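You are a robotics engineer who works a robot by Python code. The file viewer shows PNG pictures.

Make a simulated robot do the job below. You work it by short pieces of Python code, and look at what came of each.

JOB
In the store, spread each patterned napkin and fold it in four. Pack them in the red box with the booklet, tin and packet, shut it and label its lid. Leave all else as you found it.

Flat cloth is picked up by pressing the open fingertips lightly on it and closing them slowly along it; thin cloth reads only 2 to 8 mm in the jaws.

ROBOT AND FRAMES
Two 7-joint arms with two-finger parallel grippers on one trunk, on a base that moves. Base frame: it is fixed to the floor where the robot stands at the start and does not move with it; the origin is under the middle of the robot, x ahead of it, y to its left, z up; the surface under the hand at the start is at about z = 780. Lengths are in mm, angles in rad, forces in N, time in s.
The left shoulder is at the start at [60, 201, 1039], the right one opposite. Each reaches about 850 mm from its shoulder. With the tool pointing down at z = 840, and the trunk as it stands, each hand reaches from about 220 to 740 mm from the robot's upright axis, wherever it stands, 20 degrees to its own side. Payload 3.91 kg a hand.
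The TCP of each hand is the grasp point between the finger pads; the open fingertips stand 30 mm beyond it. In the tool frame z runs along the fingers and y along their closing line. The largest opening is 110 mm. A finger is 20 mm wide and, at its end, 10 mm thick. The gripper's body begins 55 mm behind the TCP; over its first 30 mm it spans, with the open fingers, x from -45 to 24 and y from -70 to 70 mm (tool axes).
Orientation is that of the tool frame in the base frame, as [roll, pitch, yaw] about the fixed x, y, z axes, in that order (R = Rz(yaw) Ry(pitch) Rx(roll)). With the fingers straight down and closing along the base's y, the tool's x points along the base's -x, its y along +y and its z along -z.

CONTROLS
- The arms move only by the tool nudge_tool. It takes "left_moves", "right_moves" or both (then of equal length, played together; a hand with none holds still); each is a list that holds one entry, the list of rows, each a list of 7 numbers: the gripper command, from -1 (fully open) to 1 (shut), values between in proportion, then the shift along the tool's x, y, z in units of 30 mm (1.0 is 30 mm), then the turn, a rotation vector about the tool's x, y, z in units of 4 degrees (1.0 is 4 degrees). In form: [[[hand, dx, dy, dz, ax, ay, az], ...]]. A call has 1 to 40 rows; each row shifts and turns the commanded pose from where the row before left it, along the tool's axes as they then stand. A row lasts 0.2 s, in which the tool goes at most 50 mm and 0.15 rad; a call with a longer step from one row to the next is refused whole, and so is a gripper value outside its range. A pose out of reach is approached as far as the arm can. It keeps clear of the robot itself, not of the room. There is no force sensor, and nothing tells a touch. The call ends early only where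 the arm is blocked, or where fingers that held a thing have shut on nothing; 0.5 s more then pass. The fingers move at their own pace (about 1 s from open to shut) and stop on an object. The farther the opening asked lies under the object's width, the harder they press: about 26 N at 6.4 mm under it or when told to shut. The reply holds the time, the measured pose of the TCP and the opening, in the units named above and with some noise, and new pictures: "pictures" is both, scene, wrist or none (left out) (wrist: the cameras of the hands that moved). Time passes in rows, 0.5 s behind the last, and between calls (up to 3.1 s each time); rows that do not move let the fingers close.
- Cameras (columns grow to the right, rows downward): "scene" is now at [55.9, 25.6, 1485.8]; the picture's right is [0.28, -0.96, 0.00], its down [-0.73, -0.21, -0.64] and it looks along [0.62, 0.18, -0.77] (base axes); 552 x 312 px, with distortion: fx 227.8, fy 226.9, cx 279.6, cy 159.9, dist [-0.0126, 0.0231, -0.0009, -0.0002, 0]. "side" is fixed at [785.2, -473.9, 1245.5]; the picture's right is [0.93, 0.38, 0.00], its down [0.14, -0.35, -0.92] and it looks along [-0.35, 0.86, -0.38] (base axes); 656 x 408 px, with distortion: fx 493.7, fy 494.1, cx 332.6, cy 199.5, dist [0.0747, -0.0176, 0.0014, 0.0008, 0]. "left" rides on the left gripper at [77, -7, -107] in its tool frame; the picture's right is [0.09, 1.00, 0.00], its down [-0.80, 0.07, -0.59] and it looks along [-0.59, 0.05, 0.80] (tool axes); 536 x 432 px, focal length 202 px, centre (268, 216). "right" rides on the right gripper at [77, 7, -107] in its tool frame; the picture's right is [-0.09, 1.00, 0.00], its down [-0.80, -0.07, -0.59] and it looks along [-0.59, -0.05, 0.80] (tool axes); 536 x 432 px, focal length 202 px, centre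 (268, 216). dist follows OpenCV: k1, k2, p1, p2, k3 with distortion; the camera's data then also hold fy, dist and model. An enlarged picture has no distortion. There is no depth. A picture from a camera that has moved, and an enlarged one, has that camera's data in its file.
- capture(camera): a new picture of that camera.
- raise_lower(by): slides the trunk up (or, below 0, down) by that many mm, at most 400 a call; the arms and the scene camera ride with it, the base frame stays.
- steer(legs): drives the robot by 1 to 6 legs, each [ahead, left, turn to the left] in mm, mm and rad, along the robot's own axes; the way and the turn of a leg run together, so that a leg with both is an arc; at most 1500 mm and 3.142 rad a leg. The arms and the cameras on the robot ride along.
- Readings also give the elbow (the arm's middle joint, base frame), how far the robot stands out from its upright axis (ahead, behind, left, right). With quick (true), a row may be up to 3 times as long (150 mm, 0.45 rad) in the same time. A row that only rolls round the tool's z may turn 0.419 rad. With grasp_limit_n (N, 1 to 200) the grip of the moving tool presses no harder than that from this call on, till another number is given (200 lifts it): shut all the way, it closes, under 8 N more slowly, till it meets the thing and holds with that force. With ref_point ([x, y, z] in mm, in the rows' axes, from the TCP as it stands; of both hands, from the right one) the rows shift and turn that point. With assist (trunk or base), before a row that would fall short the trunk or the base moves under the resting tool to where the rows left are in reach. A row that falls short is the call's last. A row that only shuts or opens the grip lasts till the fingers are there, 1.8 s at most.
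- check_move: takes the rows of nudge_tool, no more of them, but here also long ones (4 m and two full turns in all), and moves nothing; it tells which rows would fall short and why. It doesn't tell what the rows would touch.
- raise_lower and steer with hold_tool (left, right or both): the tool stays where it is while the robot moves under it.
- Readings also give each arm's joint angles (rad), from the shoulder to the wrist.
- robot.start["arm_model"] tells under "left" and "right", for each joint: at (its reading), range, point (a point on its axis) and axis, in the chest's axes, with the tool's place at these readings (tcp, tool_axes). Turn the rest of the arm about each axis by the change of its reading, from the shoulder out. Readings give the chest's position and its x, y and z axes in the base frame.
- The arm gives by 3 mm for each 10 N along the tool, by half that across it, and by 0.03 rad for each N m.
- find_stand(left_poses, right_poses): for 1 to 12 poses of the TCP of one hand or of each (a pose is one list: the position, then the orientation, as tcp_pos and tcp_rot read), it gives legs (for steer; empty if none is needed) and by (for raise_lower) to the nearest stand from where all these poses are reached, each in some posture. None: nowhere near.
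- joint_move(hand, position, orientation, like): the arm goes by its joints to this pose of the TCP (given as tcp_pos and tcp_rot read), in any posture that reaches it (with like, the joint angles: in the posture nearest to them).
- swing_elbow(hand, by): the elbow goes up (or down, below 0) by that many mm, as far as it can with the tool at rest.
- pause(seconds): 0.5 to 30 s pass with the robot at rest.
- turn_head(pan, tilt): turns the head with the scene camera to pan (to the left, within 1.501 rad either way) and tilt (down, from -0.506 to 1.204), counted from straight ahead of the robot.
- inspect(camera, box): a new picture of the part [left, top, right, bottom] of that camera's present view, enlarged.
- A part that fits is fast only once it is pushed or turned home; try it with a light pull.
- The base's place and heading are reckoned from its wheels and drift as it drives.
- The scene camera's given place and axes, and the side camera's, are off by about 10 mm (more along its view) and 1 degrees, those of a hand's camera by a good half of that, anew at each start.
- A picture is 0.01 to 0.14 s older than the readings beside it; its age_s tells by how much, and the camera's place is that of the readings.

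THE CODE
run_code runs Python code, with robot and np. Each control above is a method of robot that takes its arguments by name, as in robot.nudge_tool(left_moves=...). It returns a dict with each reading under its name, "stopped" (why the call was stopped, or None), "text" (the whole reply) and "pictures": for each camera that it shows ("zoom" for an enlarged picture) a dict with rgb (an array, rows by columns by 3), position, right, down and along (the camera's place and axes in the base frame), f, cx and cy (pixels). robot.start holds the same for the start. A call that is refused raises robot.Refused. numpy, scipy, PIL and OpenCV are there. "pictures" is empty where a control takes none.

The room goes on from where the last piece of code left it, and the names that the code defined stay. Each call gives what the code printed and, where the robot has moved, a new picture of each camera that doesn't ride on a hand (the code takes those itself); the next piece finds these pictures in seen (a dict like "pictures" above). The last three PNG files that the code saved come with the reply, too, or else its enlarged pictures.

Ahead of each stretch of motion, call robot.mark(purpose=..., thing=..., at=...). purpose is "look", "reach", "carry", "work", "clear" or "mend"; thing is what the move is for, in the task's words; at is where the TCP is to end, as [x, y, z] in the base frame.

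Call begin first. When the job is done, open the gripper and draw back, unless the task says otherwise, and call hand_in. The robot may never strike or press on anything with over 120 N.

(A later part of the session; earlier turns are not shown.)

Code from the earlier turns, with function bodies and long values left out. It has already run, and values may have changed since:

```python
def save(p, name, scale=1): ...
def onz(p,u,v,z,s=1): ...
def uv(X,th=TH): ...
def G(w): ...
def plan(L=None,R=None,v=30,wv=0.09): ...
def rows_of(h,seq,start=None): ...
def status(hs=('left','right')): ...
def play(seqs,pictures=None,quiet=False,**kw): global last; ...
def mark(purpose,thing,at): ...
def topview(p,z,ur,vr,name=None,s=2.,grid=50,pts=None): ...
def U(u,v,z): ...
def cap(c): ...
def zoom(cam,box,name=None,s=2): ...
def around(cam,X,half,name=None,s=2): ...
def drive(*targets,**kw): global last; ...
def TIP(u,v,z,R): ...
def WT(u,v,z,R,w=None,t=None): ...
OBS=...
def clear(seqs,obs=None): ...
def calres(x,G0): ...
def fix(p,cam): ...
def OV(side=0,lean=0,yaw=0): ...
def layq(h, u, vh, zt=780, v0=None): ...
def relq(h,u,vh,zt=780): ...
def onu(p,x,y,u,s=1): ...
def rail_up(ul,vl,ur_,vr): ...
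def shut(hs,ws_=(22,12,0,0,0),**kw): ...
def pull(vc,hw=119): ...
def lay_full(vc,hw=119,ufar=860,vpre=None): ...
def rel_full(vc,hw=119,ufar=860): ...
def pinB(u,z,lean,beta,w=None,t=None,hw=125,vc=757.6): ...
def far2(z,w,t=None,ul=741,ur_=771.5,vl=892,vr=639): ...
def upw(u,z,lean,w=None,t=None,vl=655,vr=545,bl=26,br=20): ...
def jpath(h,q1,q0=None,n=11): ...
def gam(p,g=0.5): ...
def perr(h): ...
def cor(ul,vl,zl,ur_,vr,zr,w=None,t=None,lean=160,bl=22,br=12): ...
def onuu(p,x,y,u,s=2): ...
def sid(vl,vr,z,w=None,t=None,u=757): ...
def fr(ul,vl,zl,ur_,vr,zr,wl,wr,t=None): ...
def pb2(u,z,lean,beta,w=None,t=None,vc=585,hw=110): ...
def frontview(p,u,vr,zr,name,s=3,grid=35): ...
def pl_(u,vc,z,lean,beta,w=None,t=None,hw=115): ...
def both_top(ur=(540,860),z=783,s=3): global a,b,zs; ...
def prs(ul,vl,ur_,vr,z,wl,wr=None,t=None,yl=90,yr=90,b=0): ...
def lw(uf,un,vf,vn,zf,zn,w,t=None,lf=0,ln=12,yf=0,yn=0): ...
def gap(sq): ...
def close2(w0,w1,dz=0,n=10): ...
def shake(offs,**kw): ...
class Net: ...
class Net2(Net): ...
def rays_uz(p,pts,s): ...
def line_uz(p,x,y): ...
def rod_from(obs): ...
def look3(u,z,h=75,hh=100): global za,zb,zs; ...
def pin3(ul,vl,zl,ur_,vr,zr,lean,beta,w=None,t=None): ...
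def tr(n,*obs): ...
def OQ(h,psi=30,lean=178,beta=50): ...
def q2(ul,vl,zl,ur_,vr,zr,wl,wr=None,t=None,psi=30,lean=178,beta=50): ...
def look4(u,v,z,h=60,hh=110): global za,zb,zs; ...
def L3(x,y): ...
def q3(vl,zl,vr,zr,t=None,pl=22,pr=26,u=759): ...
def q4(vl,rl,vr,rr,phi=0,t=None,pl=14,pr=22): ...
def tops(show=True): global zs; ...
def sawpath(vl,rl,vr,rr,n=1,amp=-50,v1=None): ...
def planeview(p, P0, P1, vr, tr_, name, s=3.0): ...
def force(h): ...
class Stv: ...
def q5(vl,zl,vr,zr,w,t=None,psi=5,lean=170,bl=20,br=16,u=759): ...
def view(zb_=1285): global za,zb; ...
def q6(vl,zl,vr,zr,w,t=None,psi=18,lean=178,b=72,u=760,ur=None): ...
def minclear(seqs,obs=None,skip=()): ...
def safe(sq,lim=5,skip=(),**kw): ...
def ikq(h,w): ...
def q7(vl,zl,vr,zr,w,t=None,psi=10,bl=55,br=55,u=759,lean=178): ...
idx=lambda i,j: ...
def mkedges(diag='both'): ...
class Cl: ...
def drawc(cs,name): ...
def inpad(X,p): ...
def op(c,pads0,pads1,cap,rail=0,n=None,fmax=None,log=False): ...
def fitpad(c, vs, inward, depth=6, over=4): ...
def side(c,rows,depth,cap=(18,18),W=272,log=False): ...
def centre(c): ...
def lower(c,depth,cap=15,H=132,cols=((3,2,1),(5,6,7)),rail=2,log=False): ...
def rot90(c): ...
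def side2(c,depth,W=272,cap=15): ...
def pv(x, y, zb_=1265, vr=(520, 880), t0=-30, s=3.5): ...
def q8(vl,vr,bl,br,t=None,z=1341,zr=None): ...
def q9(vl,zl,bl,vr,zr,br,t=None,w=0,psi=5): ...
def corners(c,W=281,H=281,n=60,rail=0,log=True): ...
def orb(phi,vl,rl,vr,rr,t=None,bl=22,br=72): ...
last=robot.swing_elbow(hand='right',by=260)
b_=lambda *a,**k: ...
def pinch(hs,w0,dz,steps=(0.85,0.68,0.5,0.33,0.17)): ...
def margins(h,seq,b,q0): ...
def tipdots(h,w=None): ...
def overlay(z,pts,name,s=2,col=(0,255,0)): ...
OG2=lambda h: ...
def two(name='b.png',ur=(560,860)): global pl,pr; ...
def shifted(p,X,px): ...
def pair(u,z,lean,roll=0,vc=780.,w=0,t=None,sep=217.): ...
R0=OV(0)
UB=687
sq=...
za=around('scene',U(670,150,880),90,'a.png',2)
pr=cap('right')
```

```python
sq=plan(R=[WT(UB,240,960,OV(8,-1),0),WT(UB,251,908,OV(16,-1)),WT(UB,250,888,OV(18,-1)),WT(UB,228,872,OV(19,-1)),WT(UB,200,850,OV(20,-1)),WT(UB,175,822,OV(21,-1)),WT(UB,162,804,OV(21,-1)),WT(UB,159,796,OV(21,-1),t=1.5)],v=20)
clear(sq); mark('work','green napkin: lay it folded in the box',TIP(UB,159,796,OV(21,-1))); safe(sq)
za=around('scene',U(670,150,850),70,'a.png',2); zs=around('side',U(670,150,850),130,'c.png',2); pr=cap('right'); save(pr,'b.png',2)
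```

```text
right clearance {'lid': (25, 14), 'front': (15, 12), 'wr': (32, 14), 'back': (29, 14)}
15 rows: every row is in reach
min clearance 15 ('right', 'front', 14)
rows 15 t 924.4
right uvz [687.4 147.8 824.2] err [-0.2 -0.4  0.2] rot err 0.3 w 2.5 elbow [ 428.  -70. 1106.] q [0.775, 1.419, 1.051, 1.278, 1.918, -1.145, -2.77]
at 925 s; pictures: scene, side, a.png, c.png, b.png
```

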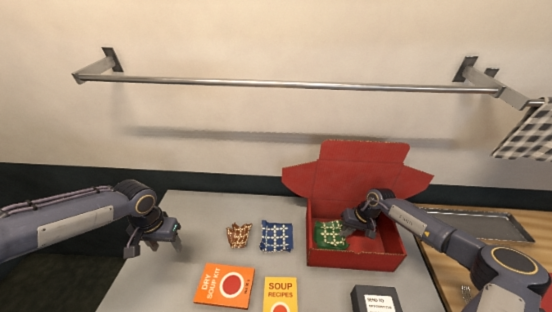

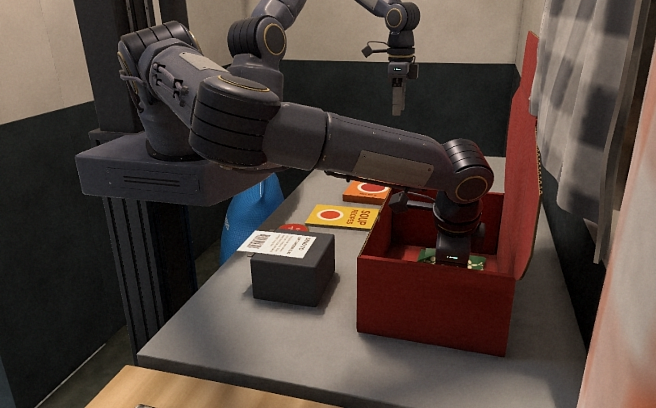

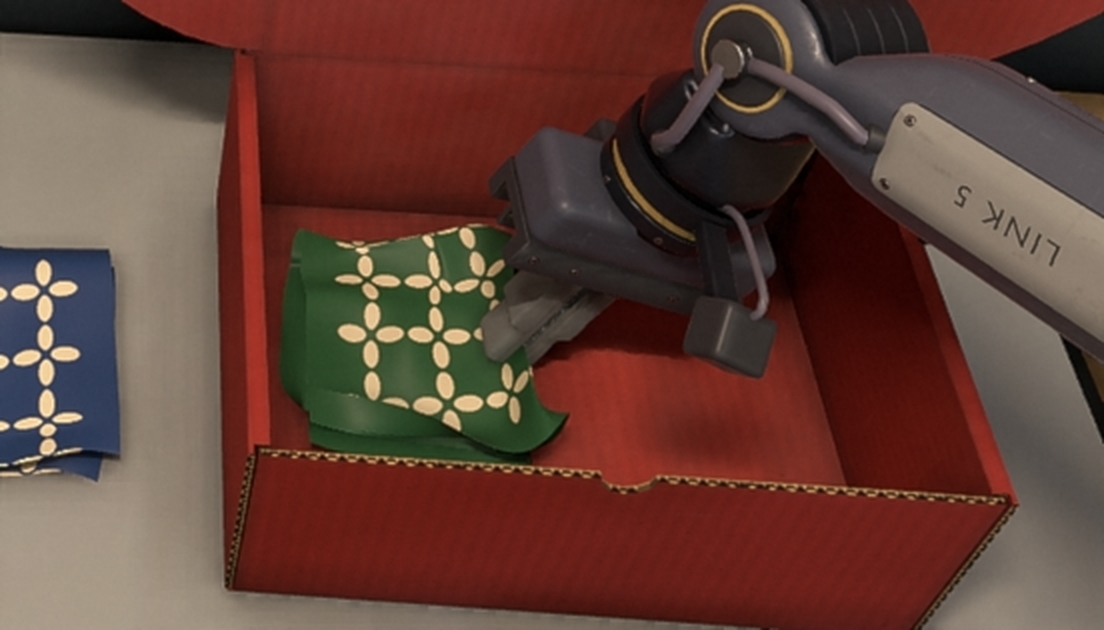

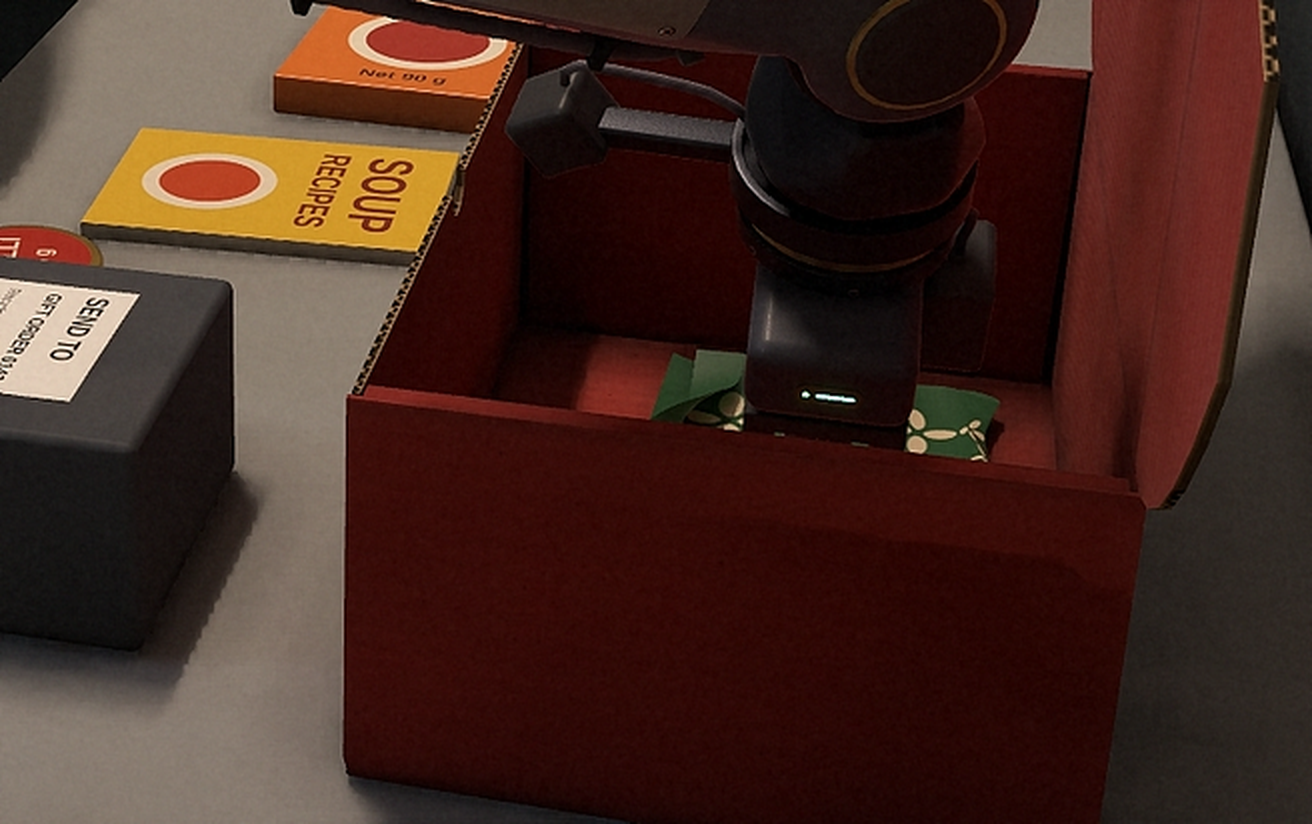

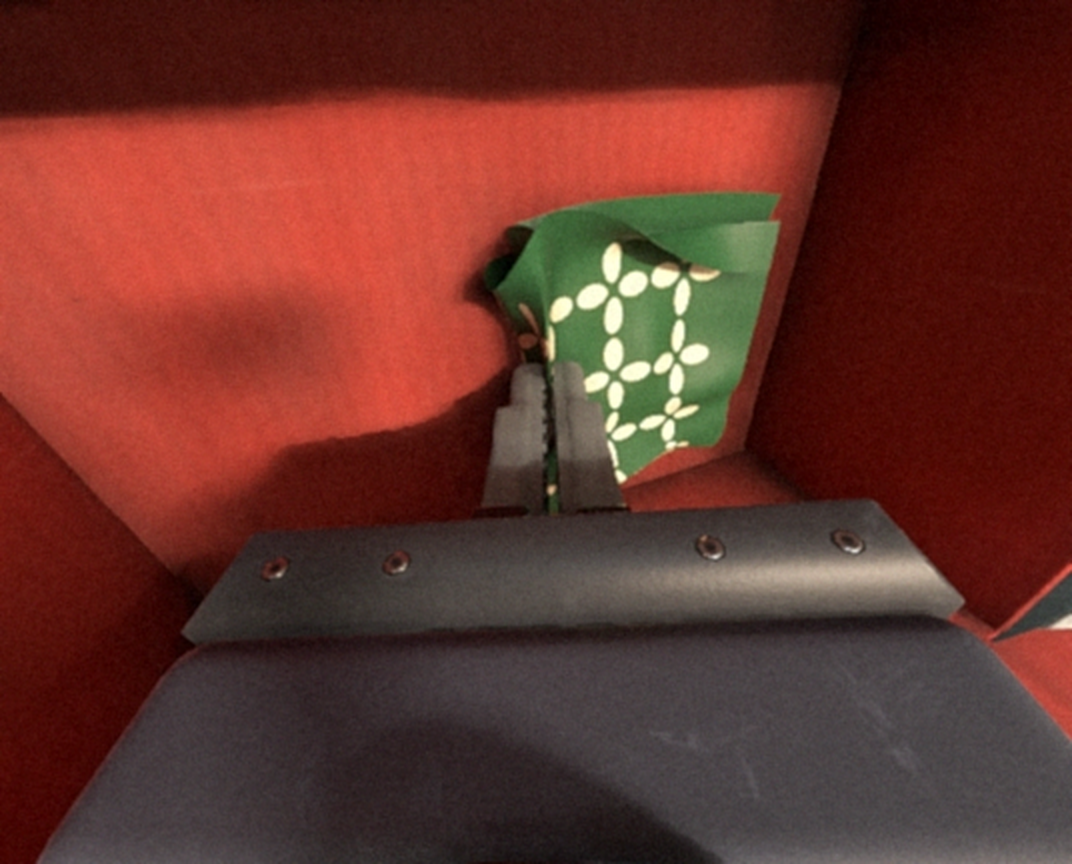

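```python
test=[(TIP(u,v,z,OV(s,-1)),OV(s,-1),1.) for u,v,z,s in ((687,130,960,0),(680,465,960,0),(680,465,782,0),(680,465,1040,0),(687,50,1030,-3),(687,20,910,-8),(687,60,870,-15),(687,130,797,-22),(687,160,810,-12))]
print(robot.check_move(right_moves=[rows_of('right',test)])['text'])
sq=plan(R=[WT(UB,152,801,OV(18,-1),30,t=3),WT(UB,135,809,OV(12,-1),40,t=2),WT(UB-2,130,865,OV(6,-1),44),WT(682,175,950,OV(2),50),WT(680,300,965,OV(0),52),WT(678,430,925,OV(0),54),WT(678,464,850,OV(0),54,t=2)],v=34)
clear(sq); mark('clear','green napkin',TIP(678,464,850,OV(0))); safe(sq)
za=around('scene',U(670,300,820),100,'a.png',2); pr=cap('right'); topview(pr,790,(570,790),(320,640),'b.png',3.5,grid=20); zs=around('side',U(670,150,850),130,'c.png',2)
```

```text
every row is in reach
  right clearance {'lid': (25, 4), 'wingL': (36, 13), 'front': (15, 0), 'wr': (29, 3), 'back': (29, 3)}
20 rows: every row is in reach
min clearance 15 ('right', 'front', 1)
rows 20 t 929.3
right uvz [677.6 464.6 880.1] err [-0.4  0.6  0.1] rot err 0.0 w 53.2 elbow [ 527.  199. 1161.] q [-0.113, 1.541, 0.894, 1.011, 1.805, -1.328, -2.08]
at 929 s; pictures: scene, side, a.png, b.png, c.png
```

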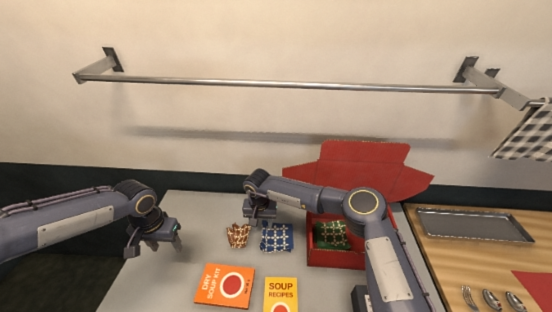

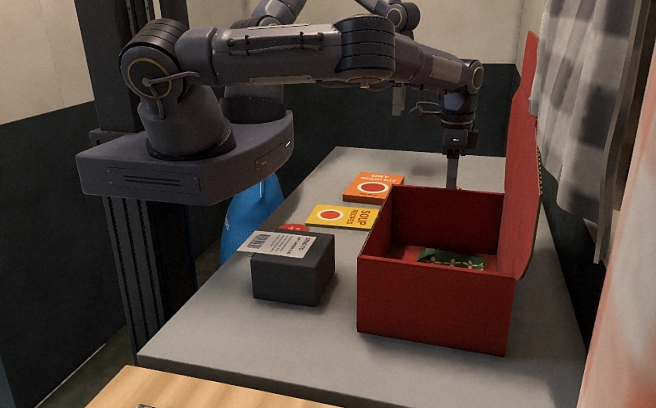

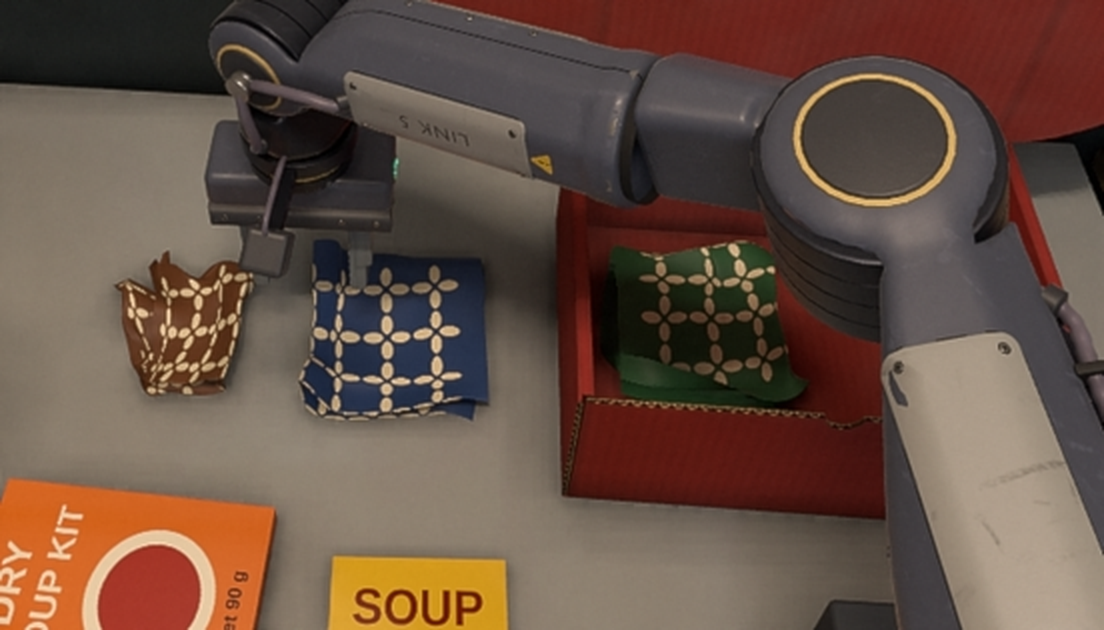

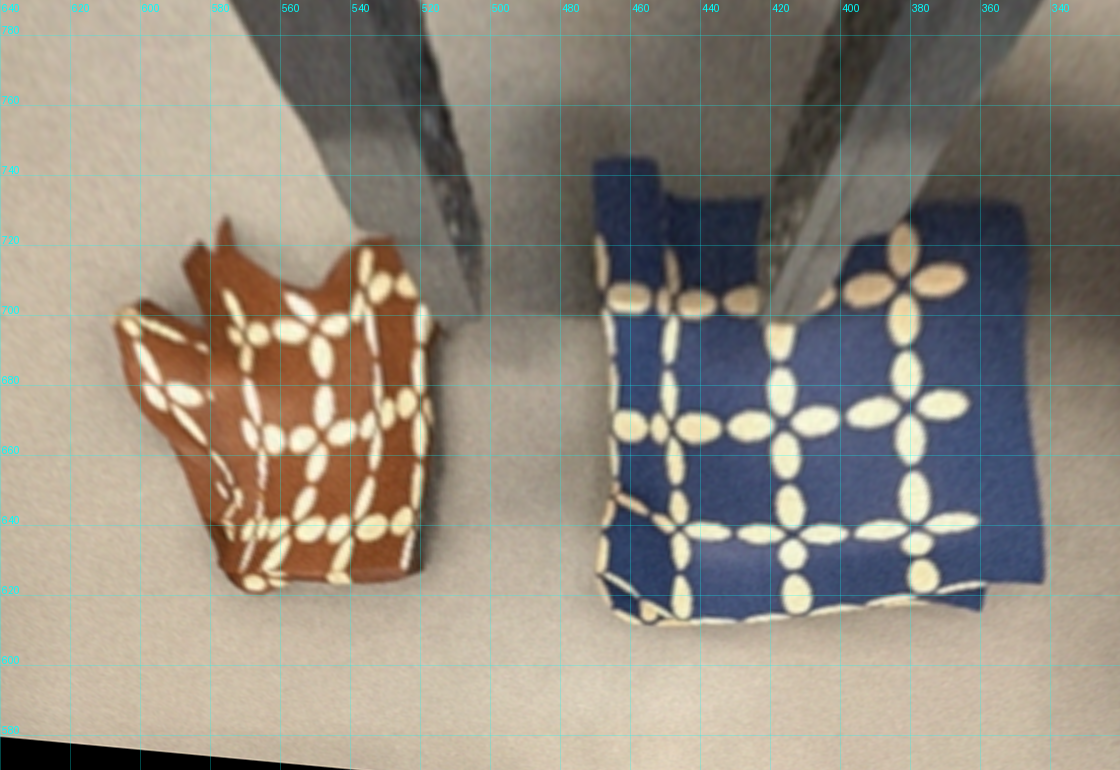

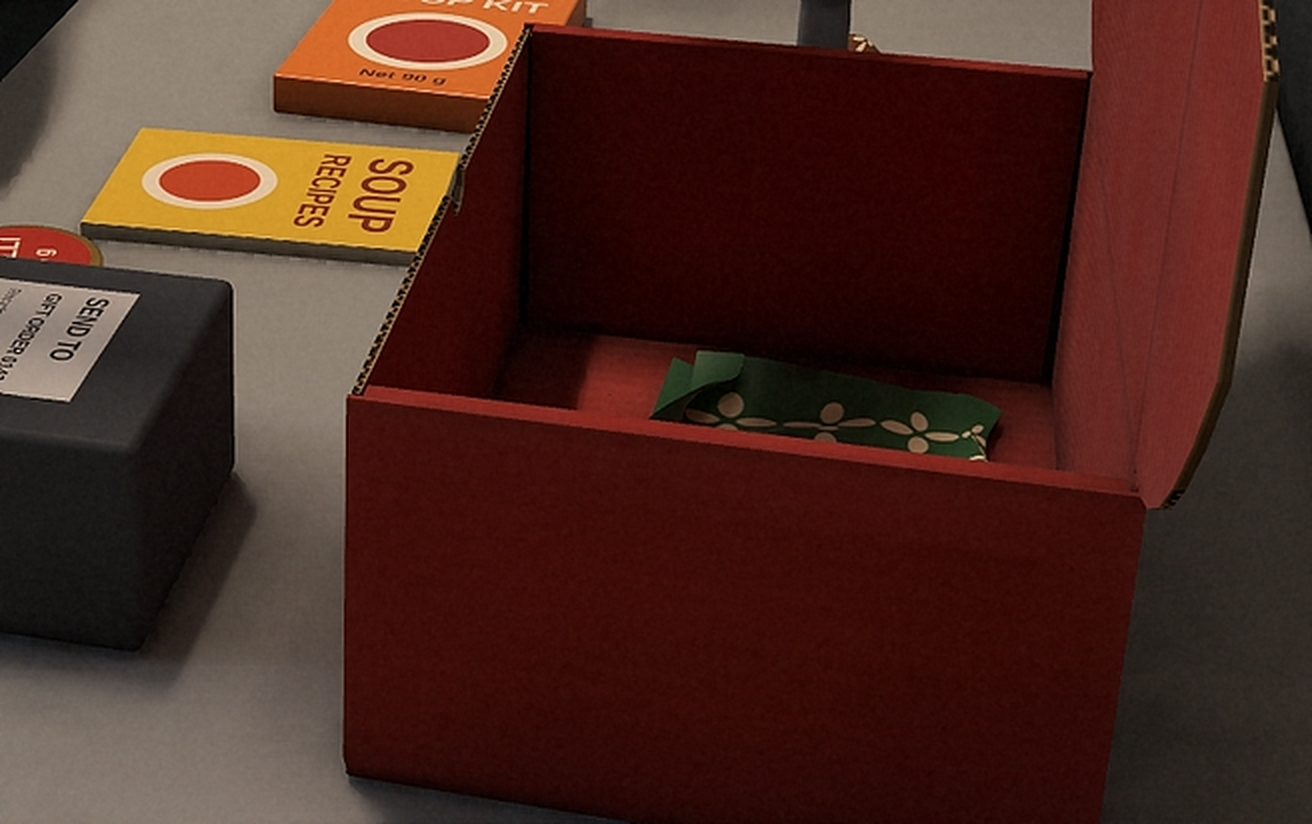

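```python
U2,V2=675,458
sq=plan(R=[WT(U2,V2,812,R0,46),WT(U2,V2,790,R0,44,t=1.5),WT(U2,V2,782.2,R0,44,t=1.5)],v=22)
sq['right']+=[(TIP(U2,V2,781.8+(0.3 if i%2 else 0),R0),R0,G(w)) for i,w in enumerate((40,36,32,28,24))]
mark('reach','blue napkin',TIP(U2,V2,782,R0)); safe(sq)
za=around('scene',U(670,430,790),40,'a.png',2); zr=zoom('right',[148,40,388,240],'b.png',2)
```

```text
10 rows: every row is in reach
min clearance 54 ('right', 'wingL', 1)
rows 10 t 937.0
right uvz [674.9 457.8 812.4] err [-0.1 -0.2  0.6] rot err 0.1 w 22.4 elbow [ 527.  200. 1120.] q [-0.075, 1.658, 0.86, 0.979, 1.726, -1.239, -2.086]
at 937 s; pictures: scene, side, a.png, b.png
```

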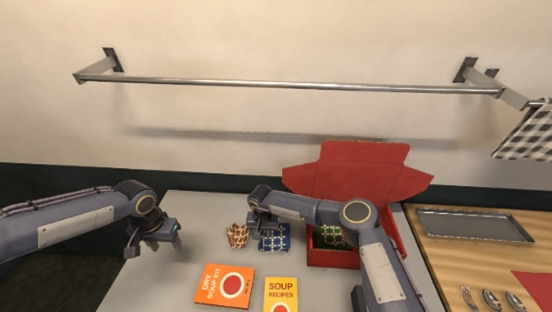

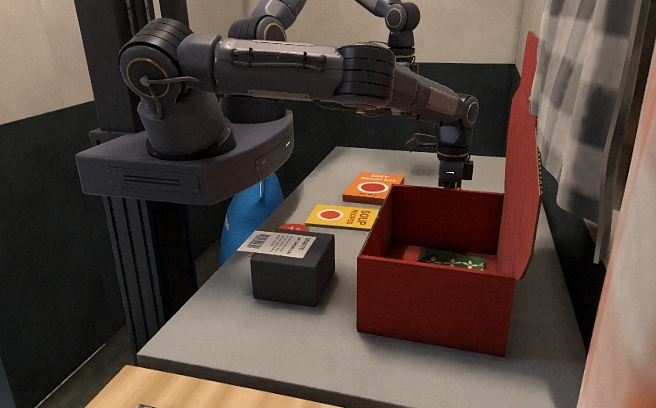

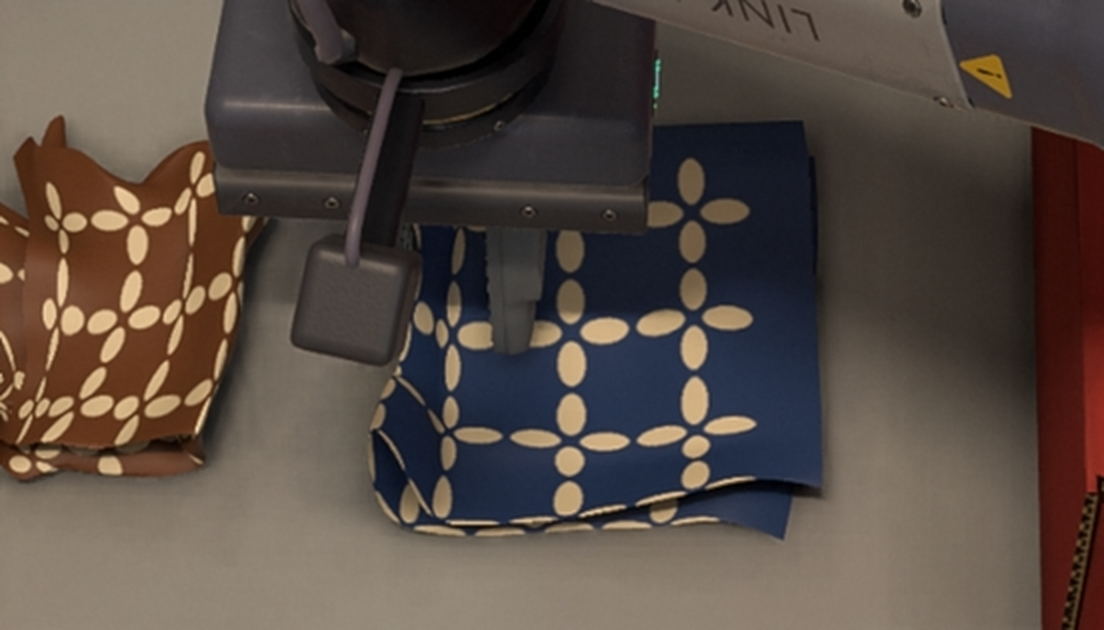

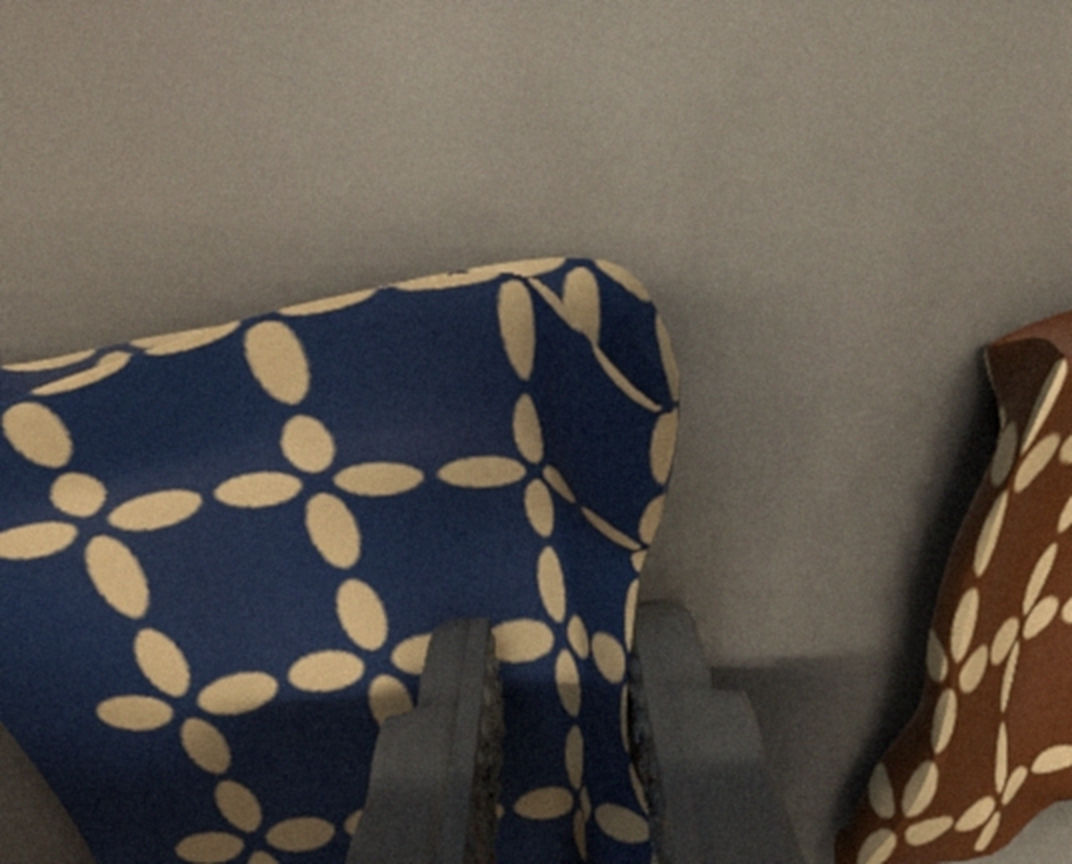

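```python
sq={'right':[(TIP(U2,V2,z,R0),R0,G(w)) for z,w in ((782.6,18),(783.2,12),(783.8,0),(784.4,0),(785.5,0))]}
play(sq)
if last['right_grip_width']>1:
    mark('carry','blue napkin: into the red box',TIP(680,400,1040,R0))
    sq=plan(R=[WT(U2,V2-6,830,R0,0),WT(U2+2,V2-30,900,R0,0),WT(U2+4,V2-52,985,R0,0,t=2)],v=24); safe(sq)
za=around('scene',U(680,405,930),45,'a.png',2); zs=around('side',U(665,405,915),70,'c.png',2); zr=zoom('right',[148,40,388,240],'b.png',2)
```

```text
rows 5 t 943.6
right uvz [674.7 458.5 815.1] err [-0.3  0.5 -0.4] rot err 0.3 w 2.2 elbow [ 527.  201. 1121.] q [-0.079, 1.655, 0.864, 0.976, 1.731, -1.248, -2.087]
9 rows: every row is in reach
min clearance 38 ('right', 'wingL', 7)
rows 9 t 946.5
right uvz [ 678.5  406.5 1014.7] err [-0.5  0.5 -0.3] rot err 0.3 w 2.2 elbow [ 513.  141. 1236.] q [-0.028, 1.271, 1.012, 1.145, 1.913, -1.527, -2.121]
at 948 s; pictures: scene, side, a.png, c.png, b.png
```

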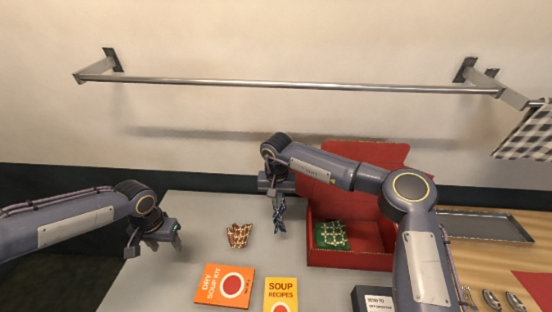

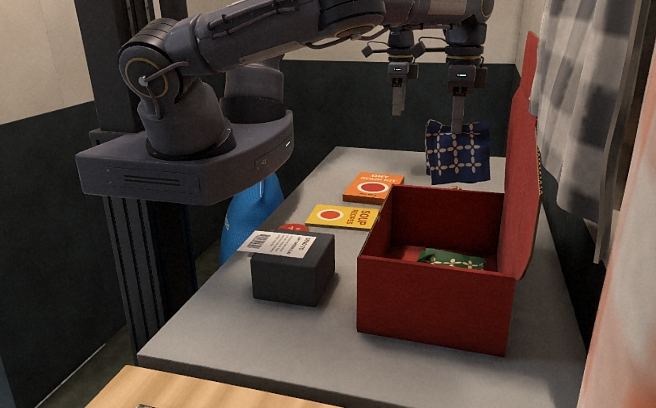

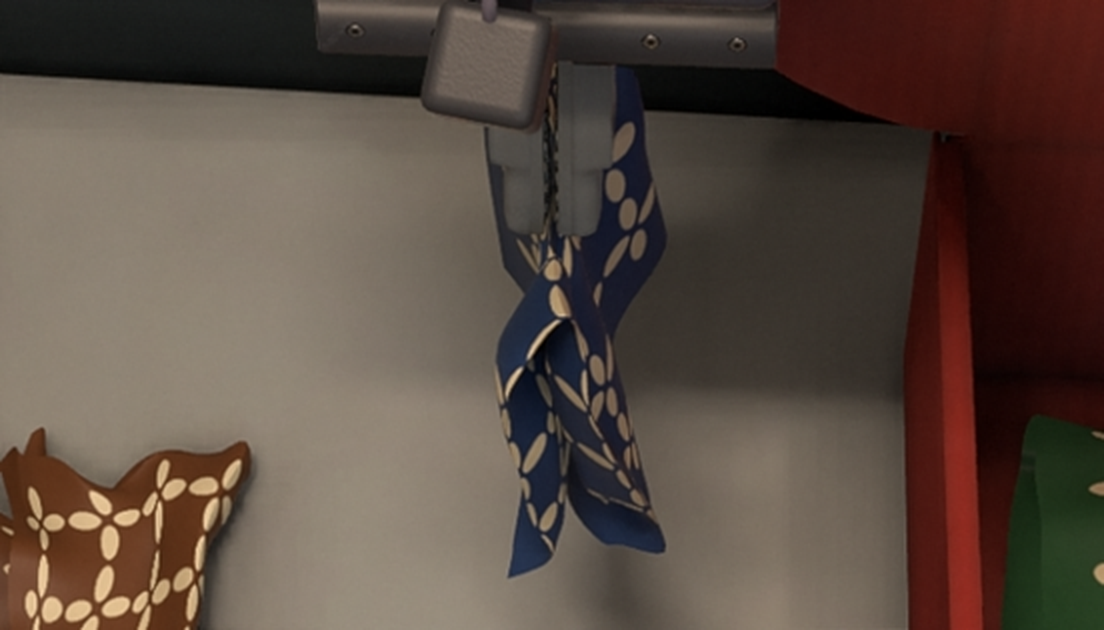

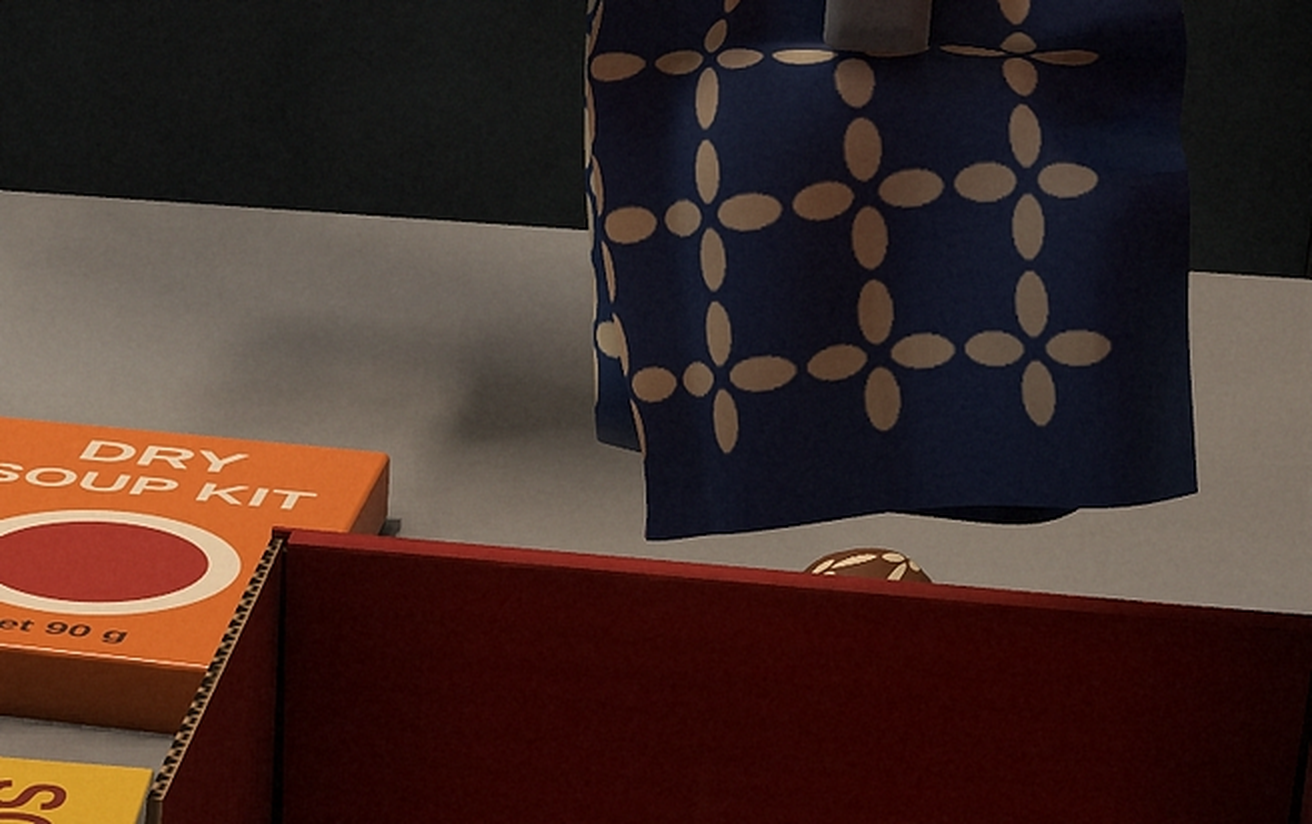

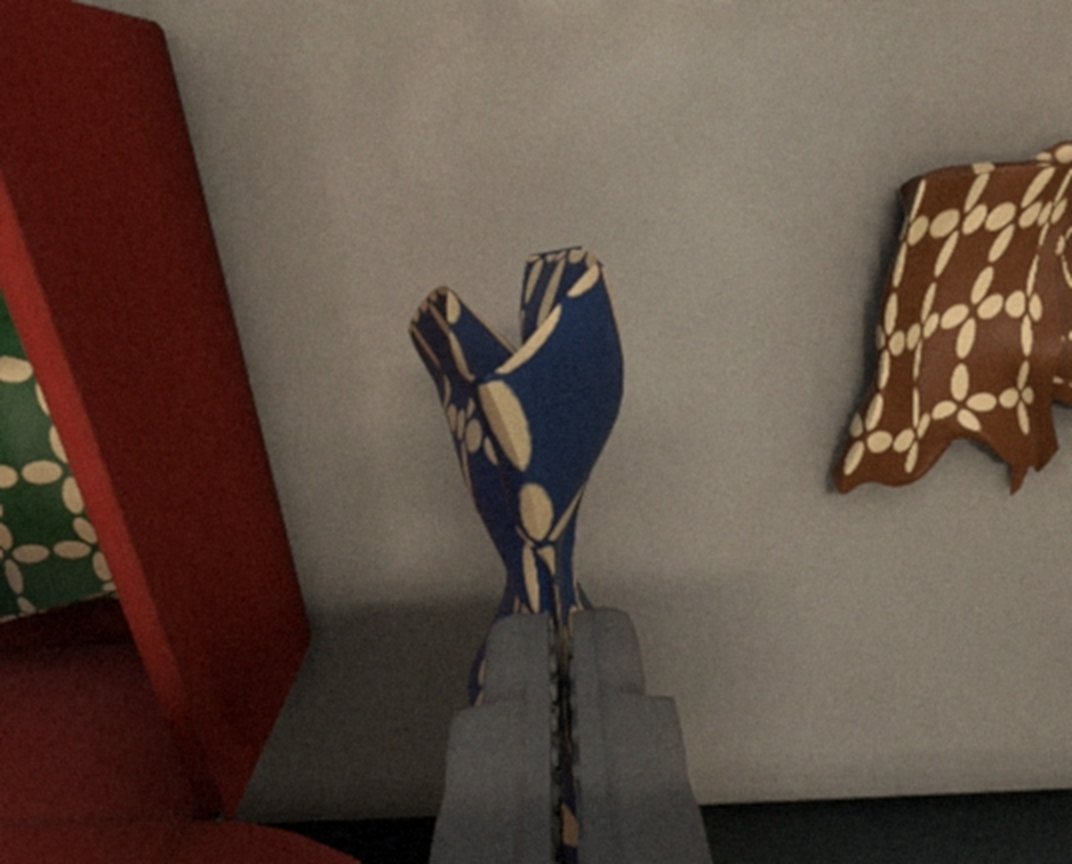

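```python
UB2=686
sq=plan(R=[WT(682,345,1036,OV(0,-0.5),0),WT(684,200,1044,OV(-2,-1)),WT(UB2,80,1020,OV(-4,-1)),WT(UB2,52,955,OV(-8,-1),t=3),WT(UB2,36,910,OV(-12,-1),t=3),WT(UB2,37,892,OV(-15,-1),t=1.2),WT(UB2,61,874,OV(-17,-1),t=1.6),WT(UB2,89,850,OV(-19,-1),t=1.9),WT(UB2,113,823,OV(-21,-1),t=1.9),WT(UB2,125,804,OV(-21,-1),t=1.3),WT(UB2,128,796,OV(-21,-1),t=1.5)],v=34)
clear(sq); mark('carry','blue napkin: into the red box',TIP(UB2,128,796,OV(-21,-1))); safe(sq)
za=around('scene',U(670,150,850),70,'a.png',2); pr=cap('right'); save(pr,'b.png',2)
```

```text
right clearance {'lid': (26, 25), 'wingL': (38, 1), 'rod': (29, 6), 'wingR': (41, 15), 'front': (14, 23), 'wl': (41, 25), 'back': (30, 25)}
26 rows: every row is in reach
min clearance 14 ('right', 'front', 24)
rows 26 t 954.3
right uvz [686.4 137.5 823.8] err [-0.1 -1.3 -0.2] rot err 0.1 w 2.2 elbow [ 491.   13. 1155.] q [0.431, 1.365, 0.763, 1.323, 1.51, -1.393, -2.276]
at 954 s; pictures: scene, side, a.png, b.png
```

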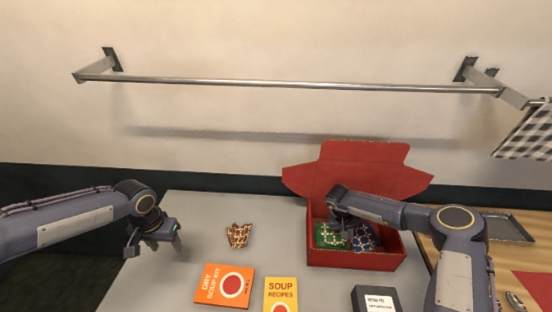

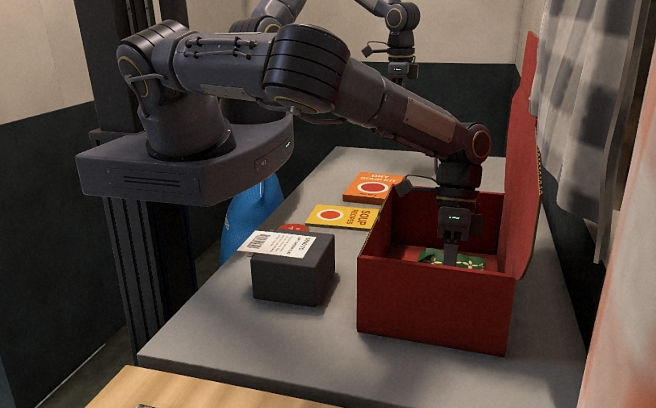

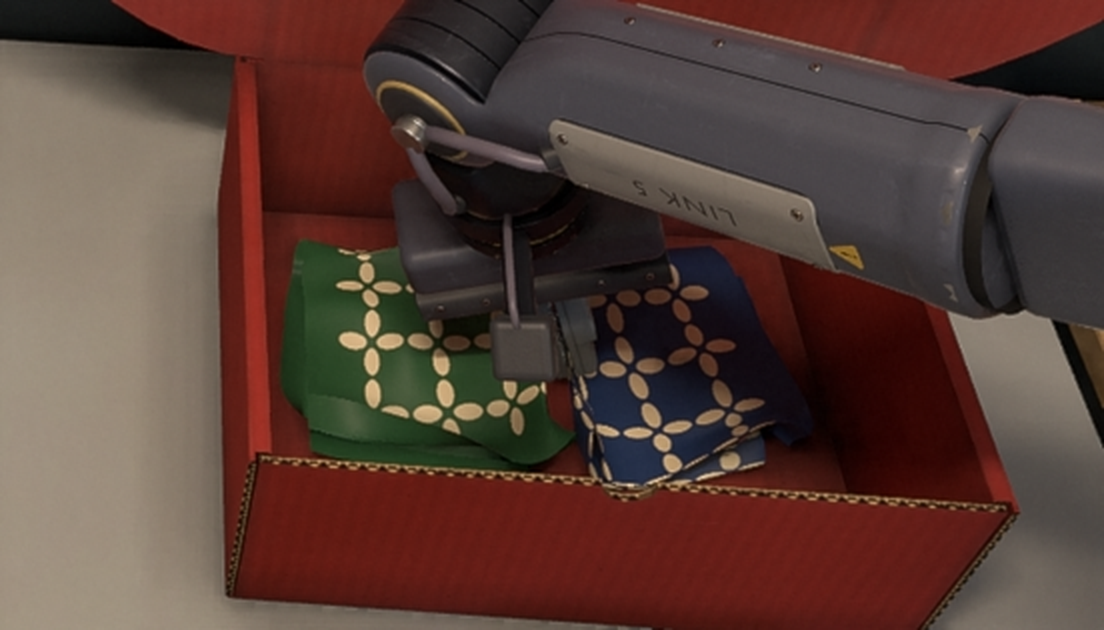

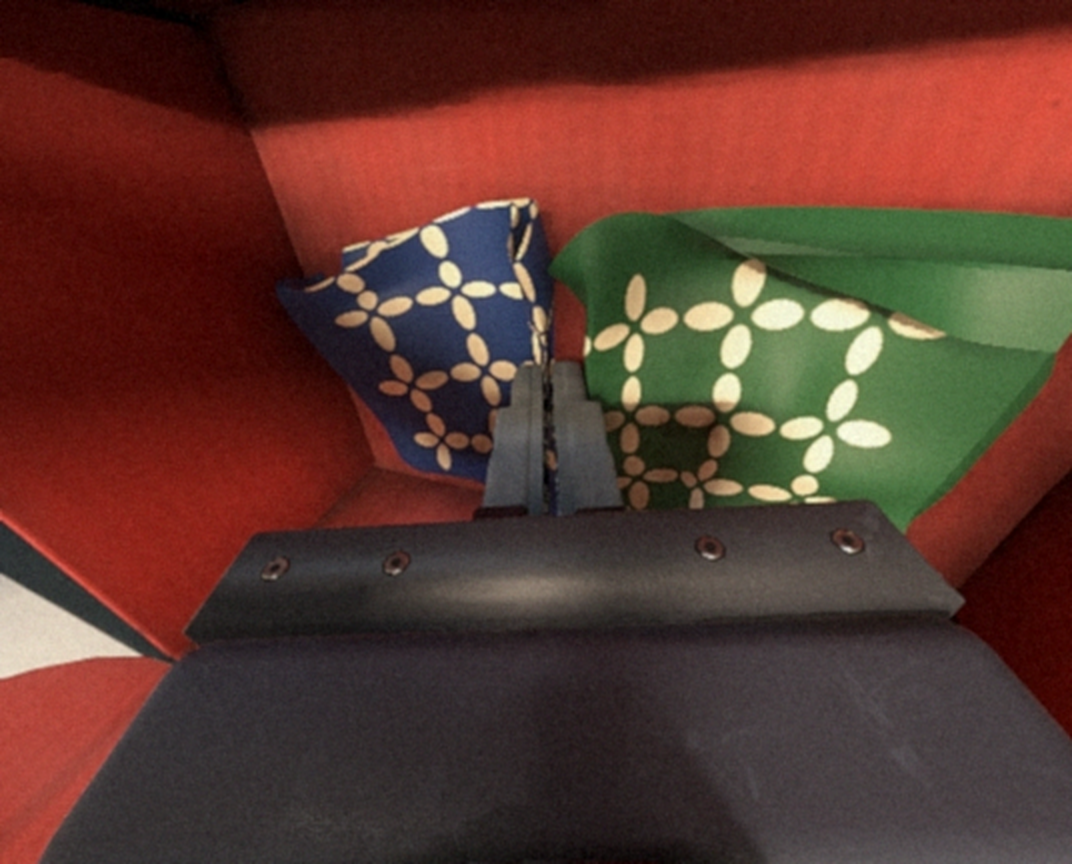

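```python
for n,a,b in (('top corner',(278,285),(806,437)),('bottom corner',(344,250),(763,462)),('f near-hem',(372,312),(728,414)),('f mid-hem',(412,387),(702,348)),('f far-hem',(441,440),(680,295)),('f near2',(456,293),(661,436)),('f mid2',(487,371),(632,369))):
    tr(n,(pr,*a),(za,*b))
zr=zoom('right',[120,80,300,260],'b.png',2); za2=around('scene',U(680,70,800),35,'a.png',2)
```

```text
top corner [640.7  34.4 816.4] [2.6, 2.6]
bottom corner [635.2  50.3 797.9] [0.4, 0.4]
f near-hem [653.9  63.9 807.3] [1.1, 1.1]
f mid-hem [689.5  66.1 801.8] [0.1, 0.1]
f far-hem [723.   67.1 794.4] [0.2, 0.2]
f near2 [651.7  90.4 789. ] [1.5, 1.5]
f mid2 [683.1  98.5 791.8] [0.4, 0.4]
at 954 s; pictures: b.png, a.png
```

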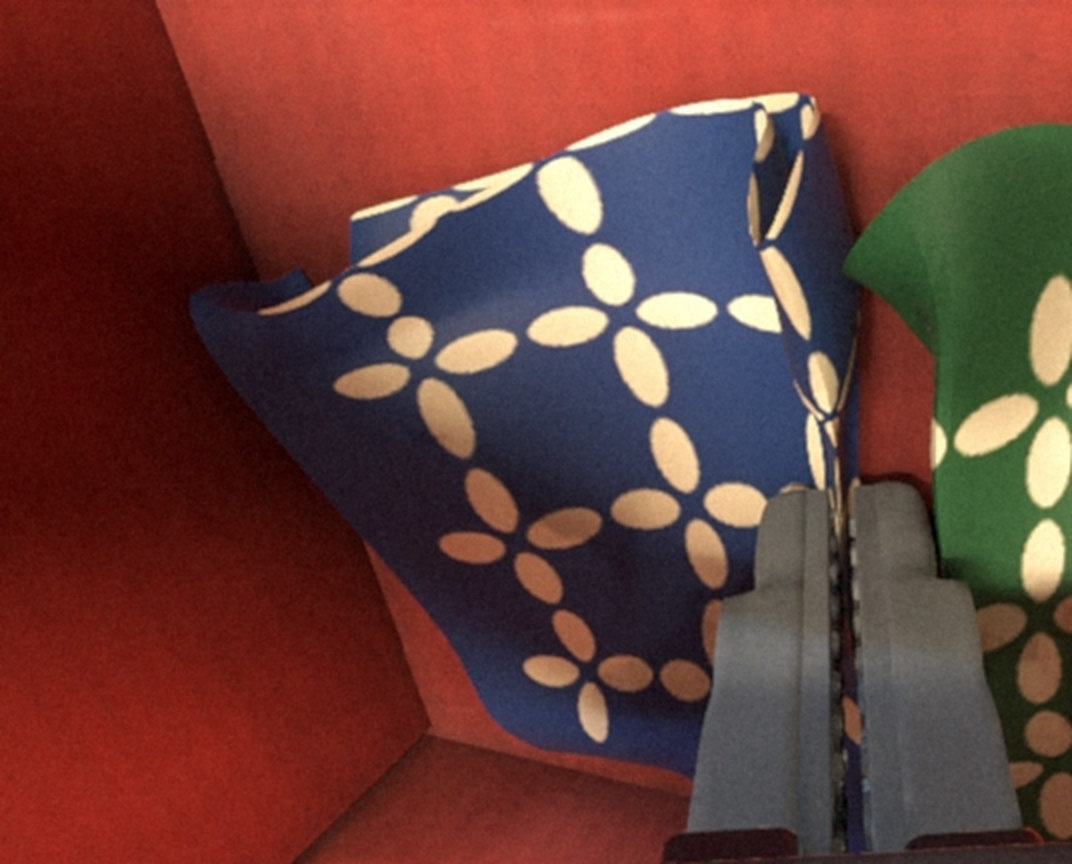

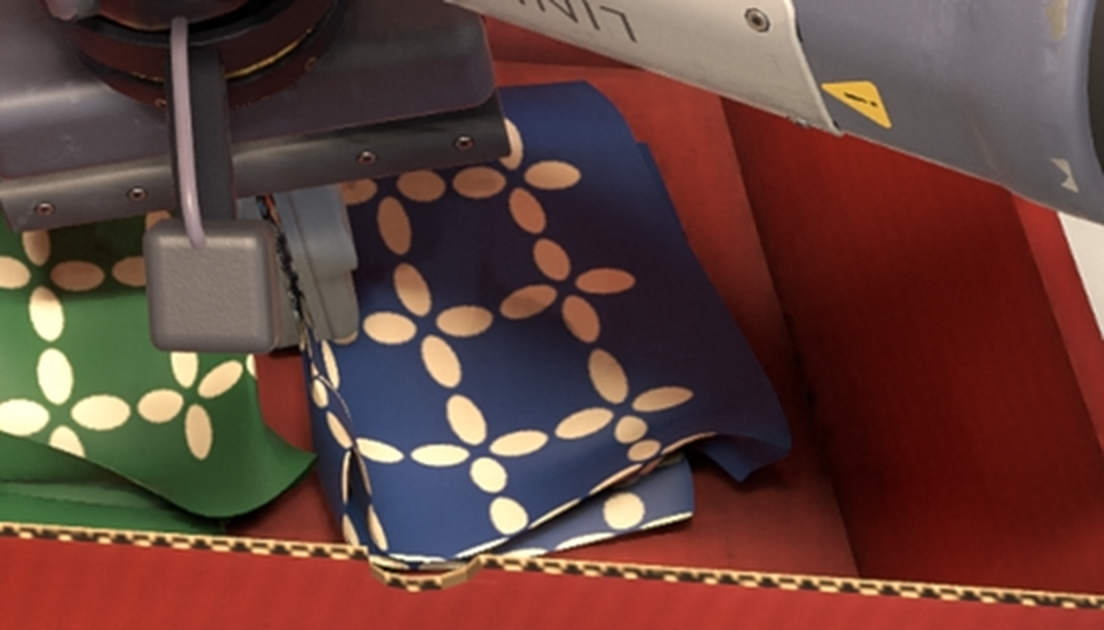

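```python
sq=plan(R=[WT(UB2,116,840,OV(-18,-1),0),WT(UB2,90,900,OV(-14,-1)),WT(UB2,70,930,OV(-12,-1),t=2)],v=24)
mark('mend','blue napkin: free the tucked hem',TIP(UB2,70,930,OV(-12,-1))); safe(sq)
pr=cap('right'); zr=zoom('right',[170,40,370,240],'b.png',2); za=around('scene',U(680,70,860),45,'a.png',2); zs=around('side',U(680,70,880),110,'c.png',2)
```

```text
7 rows: every row is in reach
min clearance 16 ('right', 'front', 0)
rows 7 t 956.2
right uvz [686.9  75.5 959.2] err [ 0.3 -0.7 -0.1] rot err 0.3 w 2.2 elbow [ 434.  -46. 1231.] q [0.604, 1.073, 0.976, 1.382, 1.744, -1.478, -2.534]
at 957 s; pictures: scene, side, b.png, a.png, c.png
```

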